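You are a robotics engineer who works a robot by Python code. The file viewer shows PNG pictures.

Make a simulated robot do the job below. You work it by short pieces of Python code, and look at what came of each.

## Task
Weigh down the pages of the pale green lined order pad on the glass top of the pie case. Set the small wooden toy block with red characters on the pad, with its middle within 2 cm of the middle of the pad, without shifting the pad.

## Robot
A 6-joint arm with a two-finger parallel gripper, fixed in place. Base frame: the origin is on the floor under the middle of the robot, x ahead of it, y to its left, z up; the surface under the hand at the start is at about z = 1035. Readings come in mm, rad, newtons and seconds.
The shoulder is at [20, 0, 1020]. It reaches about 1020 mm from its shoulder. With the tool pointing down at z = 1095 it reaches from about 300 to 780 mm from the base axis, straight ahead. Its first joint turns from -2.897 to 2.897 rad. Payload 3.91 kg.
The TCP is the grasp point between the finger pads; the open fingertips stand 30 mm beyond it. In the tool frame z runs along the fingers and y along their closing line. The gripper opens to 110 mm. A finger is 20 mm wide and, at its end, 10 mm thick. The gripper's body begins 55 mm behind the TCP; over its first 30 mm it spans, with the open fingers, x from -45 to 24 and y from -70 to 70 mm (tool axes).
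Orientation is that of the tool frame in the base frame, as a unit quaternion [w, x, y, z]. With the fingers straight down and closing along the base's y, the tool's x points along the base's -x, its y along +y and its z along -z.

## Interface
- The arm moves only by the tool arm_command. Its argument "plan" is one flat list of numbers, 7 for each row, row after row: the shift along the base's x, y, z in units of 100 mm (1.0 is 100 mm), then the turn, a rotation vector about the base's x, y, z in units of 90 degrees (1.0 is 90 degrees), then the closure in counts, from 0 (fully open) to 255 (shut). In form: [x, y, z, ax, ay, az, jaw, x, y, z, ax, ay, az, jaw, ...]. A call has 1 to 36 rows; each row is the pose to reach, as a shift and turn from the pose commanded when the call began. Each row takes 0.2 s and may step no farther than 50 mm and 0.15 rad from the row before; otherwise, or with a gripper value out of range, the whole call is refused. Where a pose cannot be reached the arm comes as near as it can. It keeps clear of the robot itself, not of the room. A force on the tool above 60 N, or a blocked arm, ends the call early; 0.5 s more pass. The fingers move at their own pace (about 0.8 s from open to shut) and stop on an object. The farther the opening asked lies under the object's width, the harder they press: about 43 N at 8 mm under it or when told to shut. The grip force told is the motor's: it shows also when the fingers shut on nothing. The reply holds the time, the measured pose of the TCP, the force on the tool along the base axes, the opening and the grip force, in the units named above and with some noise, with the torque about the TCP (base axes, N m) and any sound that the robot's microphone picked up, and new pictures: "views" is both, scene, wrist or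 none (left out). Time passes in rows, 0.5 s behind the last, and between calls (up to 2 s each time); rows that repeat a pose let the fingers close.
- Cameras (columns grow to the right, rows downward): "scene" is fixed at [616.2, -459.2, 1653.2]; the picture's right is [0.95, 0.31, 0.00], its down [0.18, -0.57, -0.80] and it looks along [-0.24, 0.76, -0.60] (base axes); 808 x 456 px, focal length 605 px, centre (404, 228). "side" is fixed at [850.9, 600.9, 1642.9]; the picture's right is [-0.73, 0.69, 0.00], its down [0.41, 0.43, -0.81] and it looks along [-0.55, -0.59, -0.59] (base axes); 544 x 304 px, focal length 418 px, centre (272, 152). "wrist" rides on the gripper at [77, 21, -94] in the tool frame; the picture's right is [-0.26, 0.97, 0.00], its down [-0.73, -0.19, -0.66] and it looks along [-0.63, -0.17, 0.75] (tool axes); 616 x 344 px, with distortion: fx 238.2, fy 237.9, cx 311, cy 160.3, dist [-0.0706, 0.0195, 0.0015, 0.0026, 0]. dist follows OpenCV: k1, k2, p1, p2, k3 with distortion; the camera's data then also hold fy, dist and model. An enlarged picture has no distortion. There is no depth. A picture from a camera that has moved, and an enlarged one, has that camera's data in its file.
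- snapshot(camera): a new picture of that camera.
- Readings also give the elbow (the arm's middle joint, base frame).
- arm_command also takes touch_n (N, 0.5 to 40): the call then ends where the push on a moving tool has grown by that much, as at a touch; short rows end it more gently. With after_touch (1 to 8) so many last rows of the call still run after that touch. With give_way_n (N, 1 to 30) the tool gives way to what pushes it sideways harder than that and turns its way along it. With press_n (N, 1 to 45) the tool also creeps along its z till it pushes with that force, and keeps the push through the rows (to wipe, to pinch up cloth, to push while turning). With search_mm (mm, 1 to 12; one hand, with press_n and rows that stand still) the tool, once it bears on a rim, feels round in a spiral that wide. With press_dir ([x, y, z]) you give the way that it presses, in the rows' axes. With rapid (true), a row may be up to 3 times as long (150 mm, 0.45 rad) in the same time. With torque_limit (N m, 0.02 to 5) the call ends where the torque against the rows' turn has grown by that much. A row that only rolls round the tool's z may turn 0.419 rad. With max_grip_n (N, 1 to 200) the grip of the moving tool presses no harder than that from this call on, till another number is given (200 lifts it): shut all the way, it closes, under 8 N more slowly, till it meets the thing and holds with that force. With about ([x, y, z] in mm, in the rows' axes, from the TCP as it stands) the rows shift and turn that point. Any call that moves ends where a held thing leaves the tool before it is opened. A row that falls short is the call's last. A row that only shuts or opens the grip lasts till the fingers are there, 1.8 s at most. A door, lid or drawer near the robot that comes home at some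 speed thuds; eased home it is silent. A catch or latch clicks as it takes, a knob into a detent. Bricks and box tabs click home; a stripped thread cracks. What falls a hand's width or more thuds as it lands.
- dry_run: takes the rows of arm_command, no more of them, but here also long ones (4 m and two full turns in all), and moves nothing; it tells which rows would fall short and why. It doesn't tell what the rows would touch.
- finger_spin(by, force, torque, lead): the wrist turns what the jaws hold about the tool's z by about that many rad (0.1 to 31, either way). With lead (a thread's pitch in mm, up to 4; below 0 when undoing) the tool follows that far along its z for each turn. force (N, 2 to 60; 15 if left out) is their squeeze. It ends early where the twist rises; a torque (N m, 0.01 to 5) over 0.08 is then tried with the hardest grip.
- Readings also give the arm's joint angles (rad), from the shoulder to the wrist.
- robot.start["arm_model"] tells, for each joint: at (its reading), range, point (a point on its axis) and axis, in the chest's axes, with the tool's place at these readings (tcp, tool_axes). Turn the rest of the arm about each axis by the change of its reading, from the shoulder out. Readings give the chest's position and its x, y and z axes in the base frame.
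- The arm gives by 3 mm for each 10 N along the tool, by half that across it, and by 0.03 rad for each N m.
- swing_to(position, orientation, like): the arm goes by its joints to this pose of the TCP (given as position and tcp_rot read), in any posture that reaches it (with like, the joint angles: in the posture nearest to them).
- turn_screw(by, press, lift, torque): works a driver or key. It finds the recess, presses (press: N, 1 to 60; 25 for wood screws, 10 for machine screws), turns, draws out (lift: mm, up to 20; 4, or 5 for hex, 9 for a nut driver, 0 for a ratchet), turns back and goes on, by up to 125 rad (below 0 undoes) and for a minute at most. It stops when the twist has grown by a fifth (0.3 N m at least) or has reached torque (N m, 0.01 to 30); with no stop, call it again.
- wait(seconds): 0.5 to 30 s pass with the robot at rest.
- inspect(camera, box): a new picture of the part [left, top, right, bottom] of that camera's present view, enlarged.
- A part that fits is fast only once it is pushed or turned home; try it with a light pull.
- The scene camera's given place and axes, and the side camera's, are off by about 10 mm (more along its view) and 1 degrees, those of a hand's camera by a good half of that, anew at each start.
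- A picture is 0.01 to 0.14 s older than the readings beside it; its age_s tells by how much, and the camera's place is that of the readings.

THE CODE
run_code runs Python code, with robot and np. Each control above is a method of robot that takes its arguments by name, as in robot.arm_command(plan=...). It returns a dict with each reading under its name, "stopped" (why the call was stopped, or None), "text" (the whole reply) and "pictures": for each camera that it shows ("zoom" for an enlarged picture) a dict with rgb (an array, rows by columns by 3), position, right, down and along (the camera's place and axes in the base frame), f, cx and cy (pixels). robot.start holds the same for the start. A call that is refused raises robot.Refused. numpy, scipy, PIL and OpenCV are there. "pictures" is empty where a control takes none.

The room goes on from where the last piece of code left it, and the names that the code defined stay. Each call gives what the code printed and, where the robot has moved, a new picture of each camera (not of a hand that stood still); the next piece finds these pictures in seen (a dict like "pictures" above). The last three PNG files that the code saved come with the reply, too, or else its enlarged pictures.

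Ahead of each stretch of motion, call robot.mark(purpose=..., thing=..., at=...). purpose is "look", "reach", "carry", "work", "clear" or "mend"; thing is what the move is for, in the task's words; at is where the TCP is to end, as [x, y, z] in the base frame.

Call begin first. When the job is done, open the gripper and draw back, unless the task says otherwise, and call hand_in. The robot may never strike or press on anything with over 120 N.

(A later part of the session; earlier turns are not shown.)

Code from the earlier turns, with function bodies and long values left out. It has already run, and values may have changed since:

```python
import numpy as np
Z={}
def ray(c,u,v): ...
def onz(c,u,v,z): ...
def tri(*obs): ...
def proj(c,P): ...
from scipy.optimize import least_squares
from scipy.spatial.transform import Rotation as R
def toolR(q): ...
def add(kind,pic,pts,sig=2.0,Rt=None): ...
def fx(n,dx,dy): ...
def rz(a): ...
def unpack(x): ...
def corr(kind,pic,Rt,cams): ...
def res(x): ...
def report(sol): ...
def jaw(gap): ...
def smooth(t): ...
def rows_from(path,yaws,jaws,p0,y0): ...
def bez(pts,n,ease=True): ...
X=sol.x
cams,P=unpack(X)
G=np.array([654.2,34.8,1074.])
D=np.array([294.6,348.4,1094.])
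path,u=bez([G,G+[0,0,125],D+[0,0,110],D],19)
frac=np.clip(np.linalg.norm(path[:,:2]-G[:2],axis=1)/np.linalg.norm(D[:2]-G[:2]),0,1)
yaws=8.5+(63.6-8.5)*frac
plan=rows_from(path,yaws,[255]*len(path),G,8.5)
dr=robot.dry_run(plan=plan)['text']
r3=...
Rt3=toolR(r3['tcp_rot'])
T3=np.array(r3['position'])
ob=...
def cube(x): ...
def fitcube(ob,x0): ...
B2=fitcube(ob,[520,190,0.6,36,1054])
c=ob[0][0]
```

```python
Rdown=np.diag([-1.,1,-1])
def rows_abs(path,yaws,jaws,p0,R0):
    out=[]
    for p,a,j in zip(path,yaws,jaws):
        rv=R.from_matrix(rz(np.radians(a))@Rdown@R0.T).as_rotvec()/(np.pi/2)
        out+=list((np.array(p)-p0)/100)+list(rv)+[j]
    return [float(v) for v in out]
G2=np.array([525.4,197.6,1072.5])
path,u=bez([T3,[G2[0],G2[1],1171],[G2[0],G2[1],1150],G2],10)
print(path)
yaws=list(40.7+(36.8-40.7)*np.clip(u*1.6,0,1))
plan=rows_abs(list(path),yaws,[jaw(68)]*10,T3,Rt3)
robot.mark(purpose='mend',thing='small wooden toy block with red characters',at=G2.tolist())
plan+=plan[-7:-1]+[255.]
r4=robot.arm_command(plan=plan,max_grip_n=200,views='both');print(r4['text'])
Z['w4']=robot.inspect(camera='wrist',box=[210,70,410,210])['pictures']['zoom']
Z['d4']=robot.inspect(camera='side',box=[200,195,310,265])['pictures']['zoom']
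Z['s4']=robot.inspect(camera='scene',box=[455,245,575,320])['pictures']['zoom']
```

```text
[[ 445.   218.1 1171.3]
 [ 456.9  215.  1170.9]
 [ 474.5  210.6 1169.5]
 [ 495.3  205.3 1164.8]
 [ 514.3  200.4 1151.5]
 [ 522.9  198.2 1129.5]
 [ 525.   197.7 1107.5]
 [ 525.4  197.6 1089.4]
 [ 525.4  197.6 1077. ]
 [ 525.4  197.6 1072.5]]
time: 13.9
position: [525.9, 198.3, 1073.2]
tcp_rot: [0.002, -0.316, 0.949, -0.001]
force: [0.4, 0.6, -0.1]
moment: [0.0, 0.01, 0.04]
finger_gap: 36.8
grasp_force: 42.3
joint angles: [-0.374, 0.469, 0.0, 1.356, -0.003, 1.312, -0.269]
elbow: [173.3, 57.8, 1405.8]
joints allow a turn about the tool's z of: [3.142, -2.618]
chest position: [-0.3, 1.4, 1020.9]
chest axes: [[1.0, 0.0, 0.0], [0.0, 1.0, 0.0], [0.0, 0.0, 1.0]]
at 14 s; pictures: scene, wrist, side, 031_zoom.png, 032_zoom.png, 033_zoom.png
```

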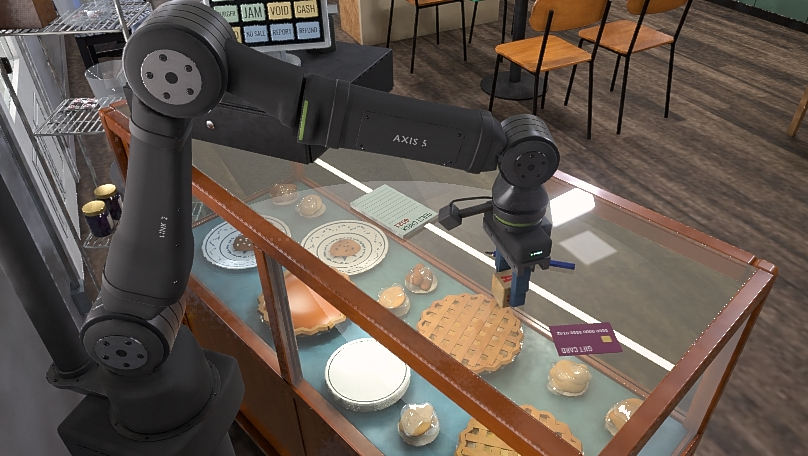

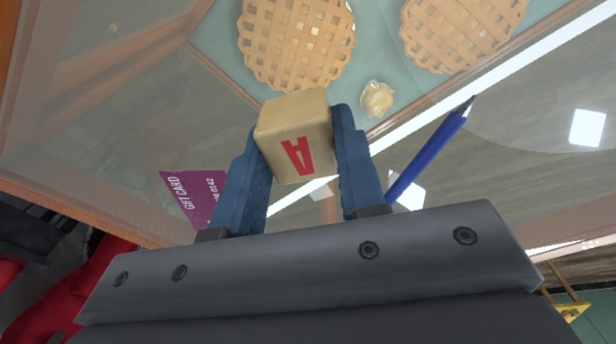

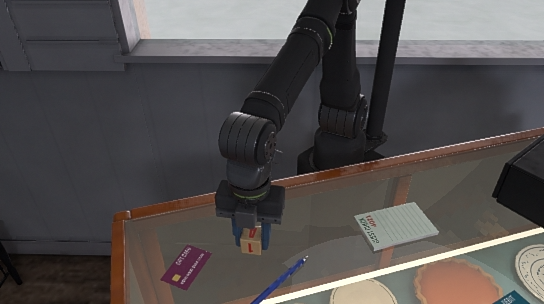

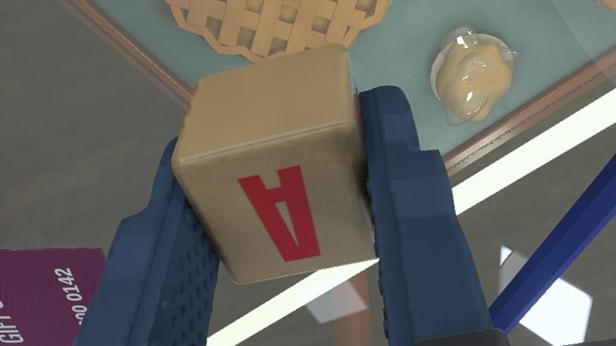

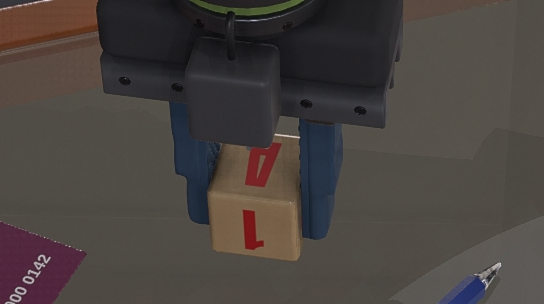

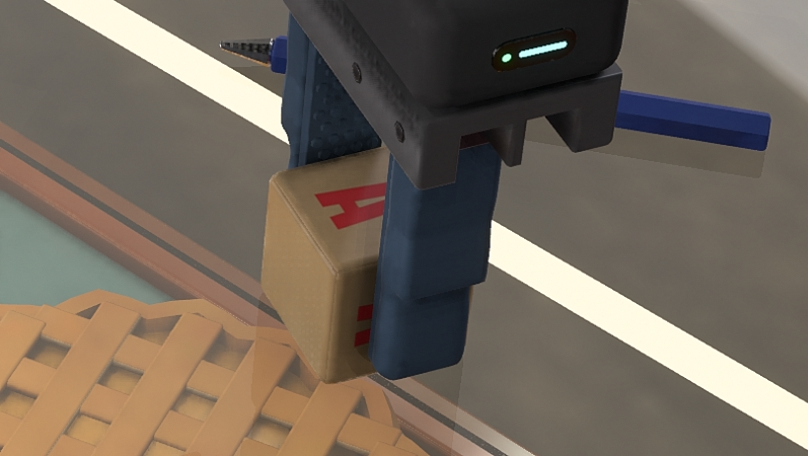

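```python
D=np.array([294.4,348.5,1092.])
path,u=bez([G2,G2+[0,0,62],D+[0,0,38],D],14)
frac=np.clip(np.linalg.norm(path[:,:2]-G2[:2],axis=1)/np.linalg.norm(D[:2]-G2[:2]),0,1)
yaws=36.8+(63.6-36.8)*frac
print(path)
plan=rows_from(path,yaws,[255]*len(path),G2,36.8)
dr=robot.dry_run(plan=plan)['text'];print(dr)
if 'every row is in reach' in dr:
    robot.mark(purpose='carry',thing='small wooden toy block with red characters',at=[D[0],D[1],1080])
    r5=robot.arm_command(plan=plan,views='both');print(r5['text'])
    Z['w5']=robot.inspect(camera='wrist',box=[210,70,410,210])['pictures']['zoom']
    Z['d5']=robot.inspect(camera='side',box=[345,192,450,258])['pictures']['zoom']
    Z['s5']=robot.inspect(camera='scene',box=[335,170,455,250])['pictures']['zoom']
```

```text
[[ 525.   197.9 1076.9]
 [ 520.2  201.  1087.6]
 [ 507.5  209.3 1098.6]
 [ 488.7  221.6 1107.3]
 [ 465.8  236.5 1113.5]
 [ 440.3  253.2 1117.5]
 [ 413.6  270.6 1119.6]
 [ 386.8  288.2 1119.8]
 [ 361.1  304.9 1118.3]
 [ 337.8  320.2 1115.2]
 [ 318.   333.1 1110.4]
 [ 303.2  342.8 1103.9]
 [ 295.4  347.9 1096.2]
 [ 294.4  348.5 1092. ]]
every row is in reach
time: 17.0
position: [294.4, 349.2, 1092.6]
tcp_rot: [0.002, -0.527, 0.85, -0.003]
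force: [0.5, 0.5, -0.9]
moment: [-0.03, -0.03, 0.01]
finger_gap: 36.8
grasp_force: 42.8
joint angles: [-0.906, 0.232, 0.0, 1.614, -0.005, 1.295, -0.202]
elbow: [56.2, 53.0, 1434.2]
joints allow a turn about the tool's z of: [3.142, -2.793]
chest position: [-0.3, 1.4, 1020.9]
chest axes: [[1.0, 0.0, 0.0], [0.0, 1.0, 0.0], [0.0, 0.0, 1.0]]
at 17 s; pictures: scene, wrist, side, 037_zoom.png, 038_zoom.png, 039_zoom.png
```

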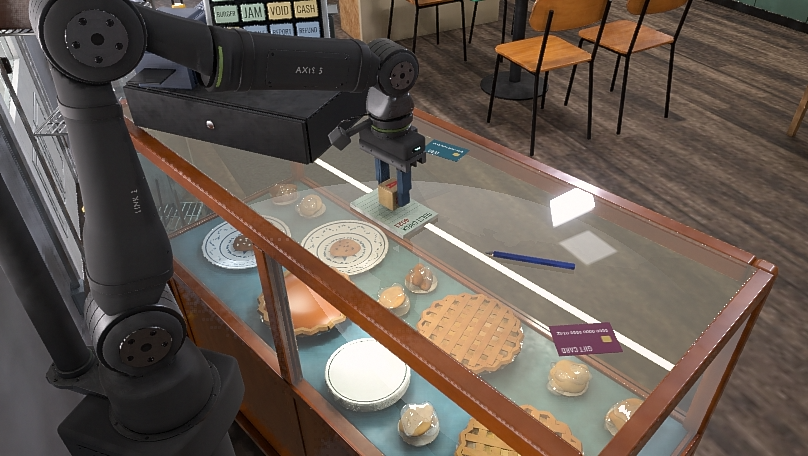

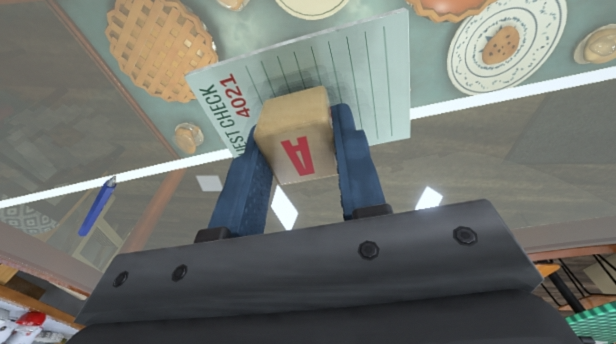

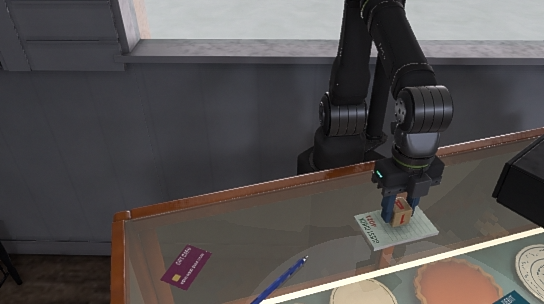

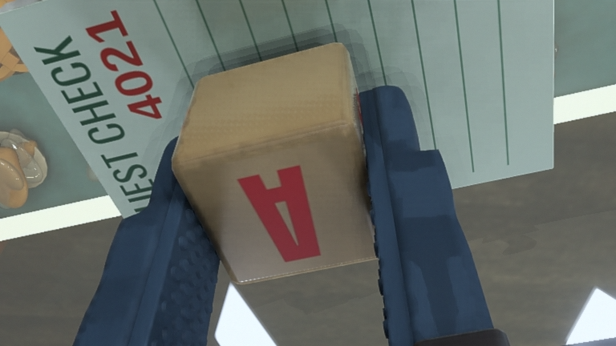

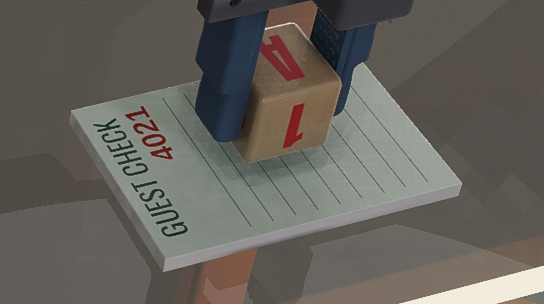

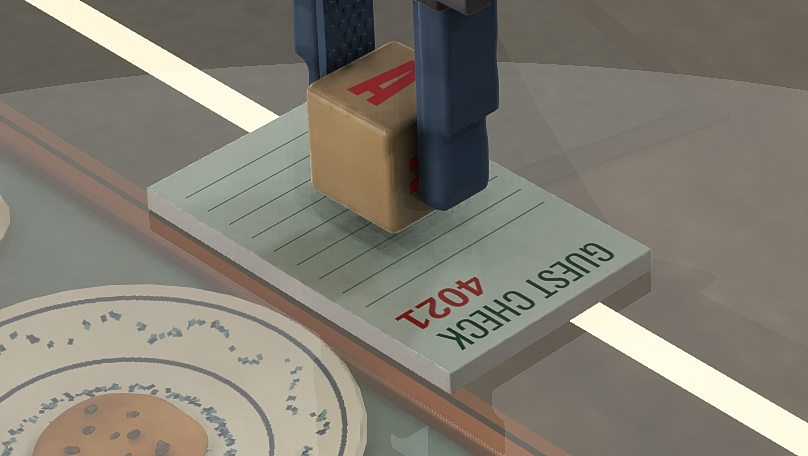

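```python
ob=[(corr('s',Z['s5'],None,cams),dict(t1=(307,88),t2=(395,40),t4=(390,132),b4=(392,235),b1=(312,188))),
(corr('d',Z['d5'],None,cams),dict(t3=(261,98),t2=(341,78),t1=(296,22),b3=(251,163),b2=(327,144)))]
B5=fitcube(ob,[294,349,1.1,36,1074])
off=B5[:2]-X[19:21];print('offset from pad middle',off)
if np.linalg.norm(off)<5:
    robot.mark(purpose='carry',thing='small wooden toy block with red characters',at=[D[0],D[1],1080])
    plan=[]
    for dz in (-4,-7.5,-10,-11.5,-12.5,-13.5,-14.5,-15.5): plan+=[0,0,dz/100,0,0,0,255]
    r6=robot.arm_command(plan=plan,touch_n=2.5,views='both');print(r6['text'])
    Z['s6']=robot.inspect(camera='scene',box=[335,170,455,250])['pictures']['zoom']
```

```text
cube [295. 347.] yaw 63.80873879560616 size 35.69481113249071 zc 1074.8311031314342 res mm [-0.3 -0.4 -0.6 -0.  -0.1  0.3  0.3 -0.4 -0.3 -0.6  0.9  0.9  0.7  1.1
 -0.5 -0.2 -1.4 -0.3 -0.7 -0.5]
offset from pad middle [ 0.8 -1.6]
time: 18.8
position: [294.6, 349.2, 1081.3]
tcp_rot: [0.002, -0.527, 0.85, -0.003]
force: [0.2, -1.0, 0.8]
moment: [0.02, 0.01, -0.03]
finger_gap: 36.8
grasp_force: 42.7
joint angles: [-0.904, 0.241, 0.0, 1.634, -0.005, 1.265, -0.202]
elbow: [65.7, 53.8, 1434.5]
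joints allow a turn about the tool's z of: [3.142, -2.793]
chest position: [-0.3, 1.4, 1020.9]
chest axes: [[1.0, 0.0, 0.0], [0.0, 1.0, 0.0], [0.0, 0.0, 1.0]]
stopped in row 7: the force on the tool changed by as much as was asked; the commanded pose now lies on the row's line, as far along as the tool got
at 19 s; pictures: scene, wrist, side, 042_zoom.png
```

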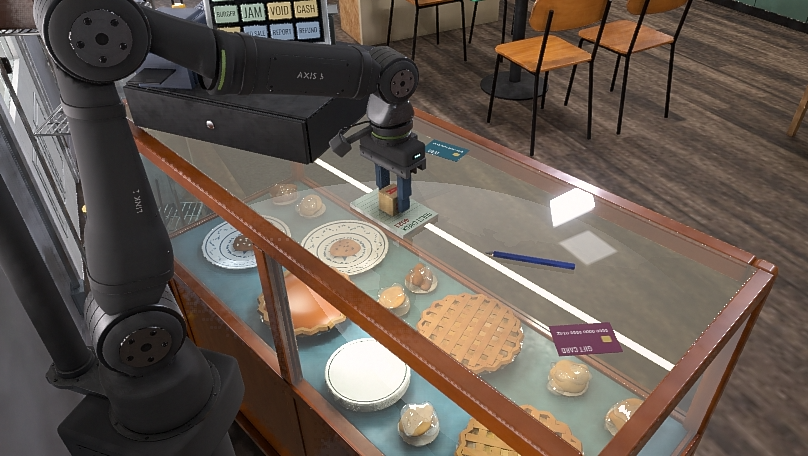

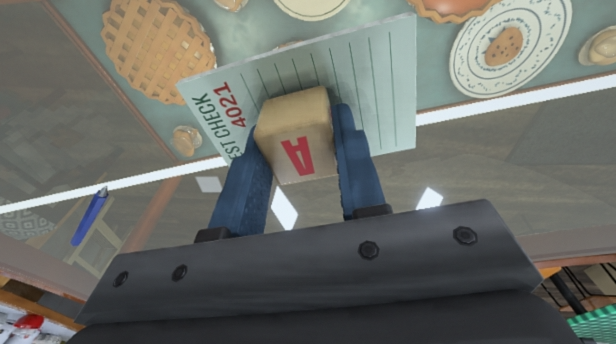

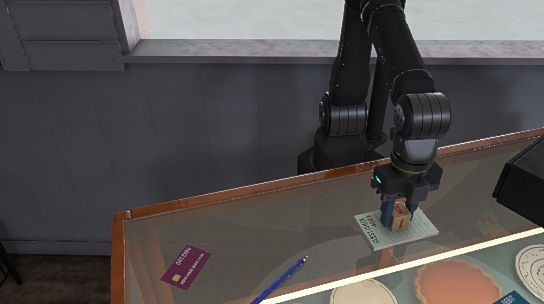

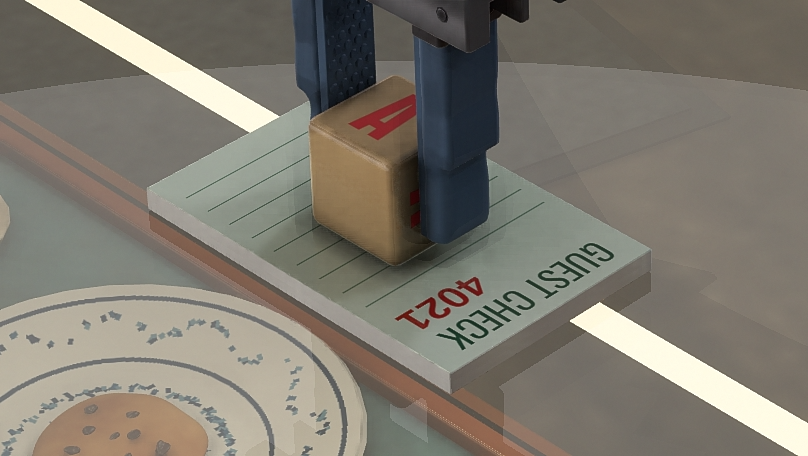

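```python
T6=np.array(r6['position'])
robot.mark(purpose='clear',thing='small wooden toy block with red characters',at=[T6[0],T6[1],T6[2]+150])
plan=[0,0,0,0,0,0,jaw(62)]
for k in range(1,8):
    s=smooth(k/7);plan+=[0,0,1.5*s,0,0,0,jaw(min(110,62+12*k))]
r7=robot.arm_command(plan=[float(v) for v in plan],views='both');print(r7['text'])
Z['s7']=robot.inspect(camera='scene',box=[335,170,455,250])['pictures']['zoom']
Z['d7']=robot.inspect(camera='side',box=[345,192,450,258])['pictures']['zoom']
```

```text
time: 21.3
position: [294.8, 347.4, 1230.8]
tcp_rot: [0.002, -0.527, 0.85, -0.003]
force: [-0.6, 0.5, -1.6]
moment: [0.0, 0.0, -0.01]
finger_gap: 110.1
grasp_force: 0.2
joint angles: [-0.906, 0.171, 0.0, 1.332, -0.005, 1.637, -0.204]
elbow: [45.7, 35.7, 1436.8]
joints allow a turn about the tool's z of: [3.142, -2.793]
chest position: [-0.3, 1.4, 1020.9]
chest axes: [[1.0, 0.0, 0.0], [0.0, 1.0, 0.0], [0.0, 0.0, 1.0]]
at 21 s; pictures: scene, wrist, side, 045_zoom.png, 046_zoom.png
```

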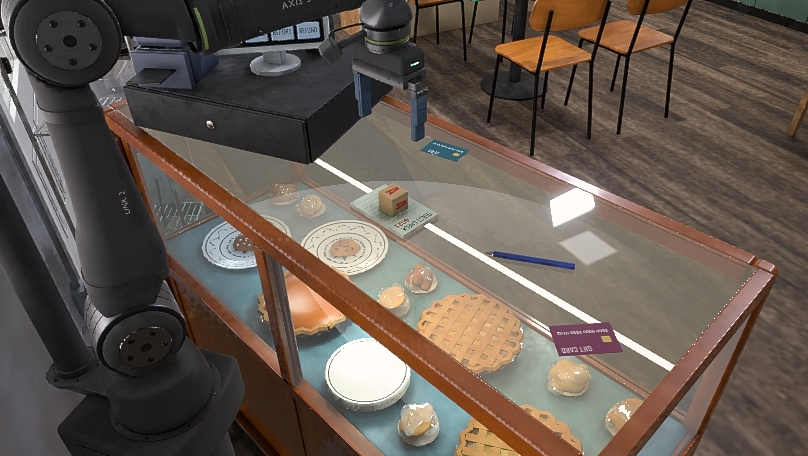

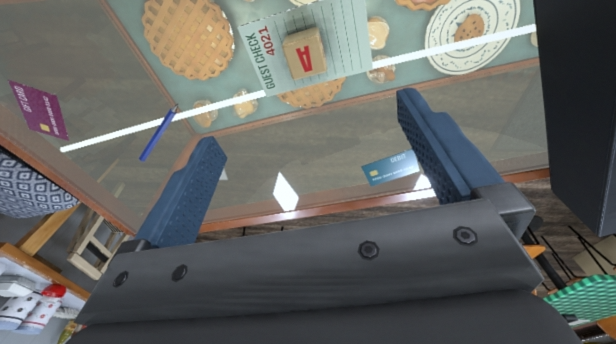

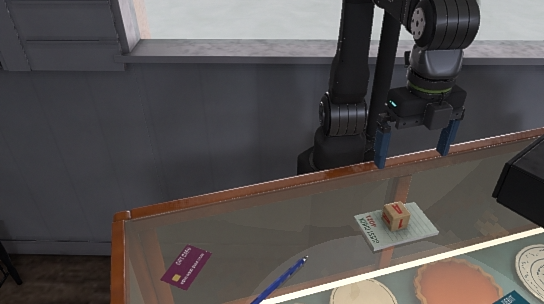

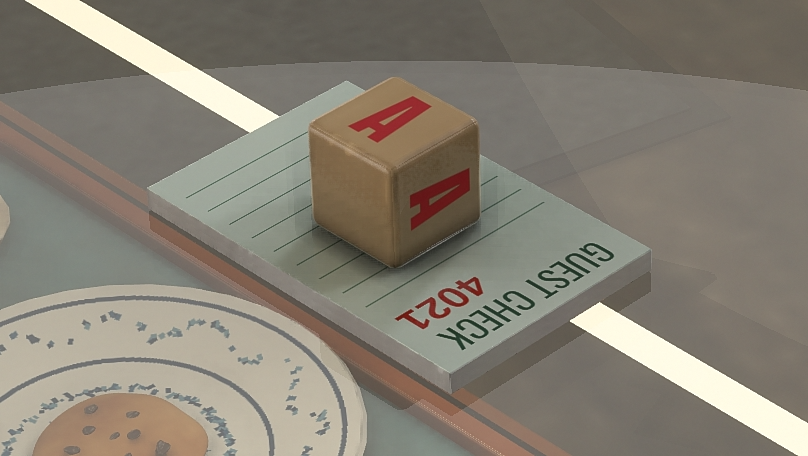

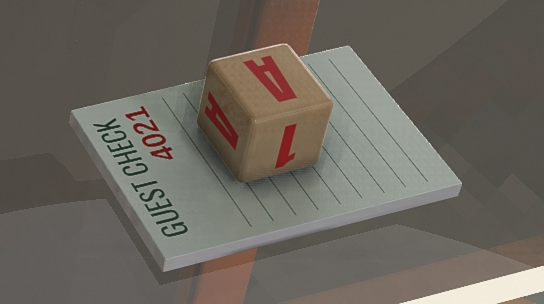

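```python
ob=[(corr('s',Z['s7'],None,cams),dict(t1=(308,124),t2=(396,75),t3=(480,120),t4=(391,168),b4=(394,270),b1=(313,222),b3=(481,220))),
(corr('d',Z['d7'],None,cams),dict(t3=(252,119),t2=(334,99),t1=(288,43),t4=(208,61),b3=(243,183),b2=(318,163),b4=(197,122)))]
B7=fitcube(ob,[294,349,1.1,36,1062])
print('offset from pad middle',B7[:2]-X[19:21],np.linalg.norm(B7[:2]-X[19:21]),'bottom z',B7[4]-B7[3]/2,'pad top',X[18]+X[24])
```

```text
cube [295.6 346. ] yaw 63.8792121784421 size 35.95958299545773 zc 1062.7824141547765 res mm [-0.1 -0.5 -0.3 -0.  -0.4  0.1  0.2  0.5  0.3 -0.2 -0.  -0.3 -0.2 -0.2
  1.2  0.9  0.2  1.  -0.5 -0.6  0.7 -0.4 -1.4 -0.1 -0.3 -0.  -0.4 -0.3]
offset from pad middle [ 1.4 -2.6] 2.8972477704837862 bottom z 1044.8026226570476 pad top 1043.3244533006746
at 21 s; pictures: none, as the robot has not moved
```

Request:
hand_in()

```text
Handed in.
```

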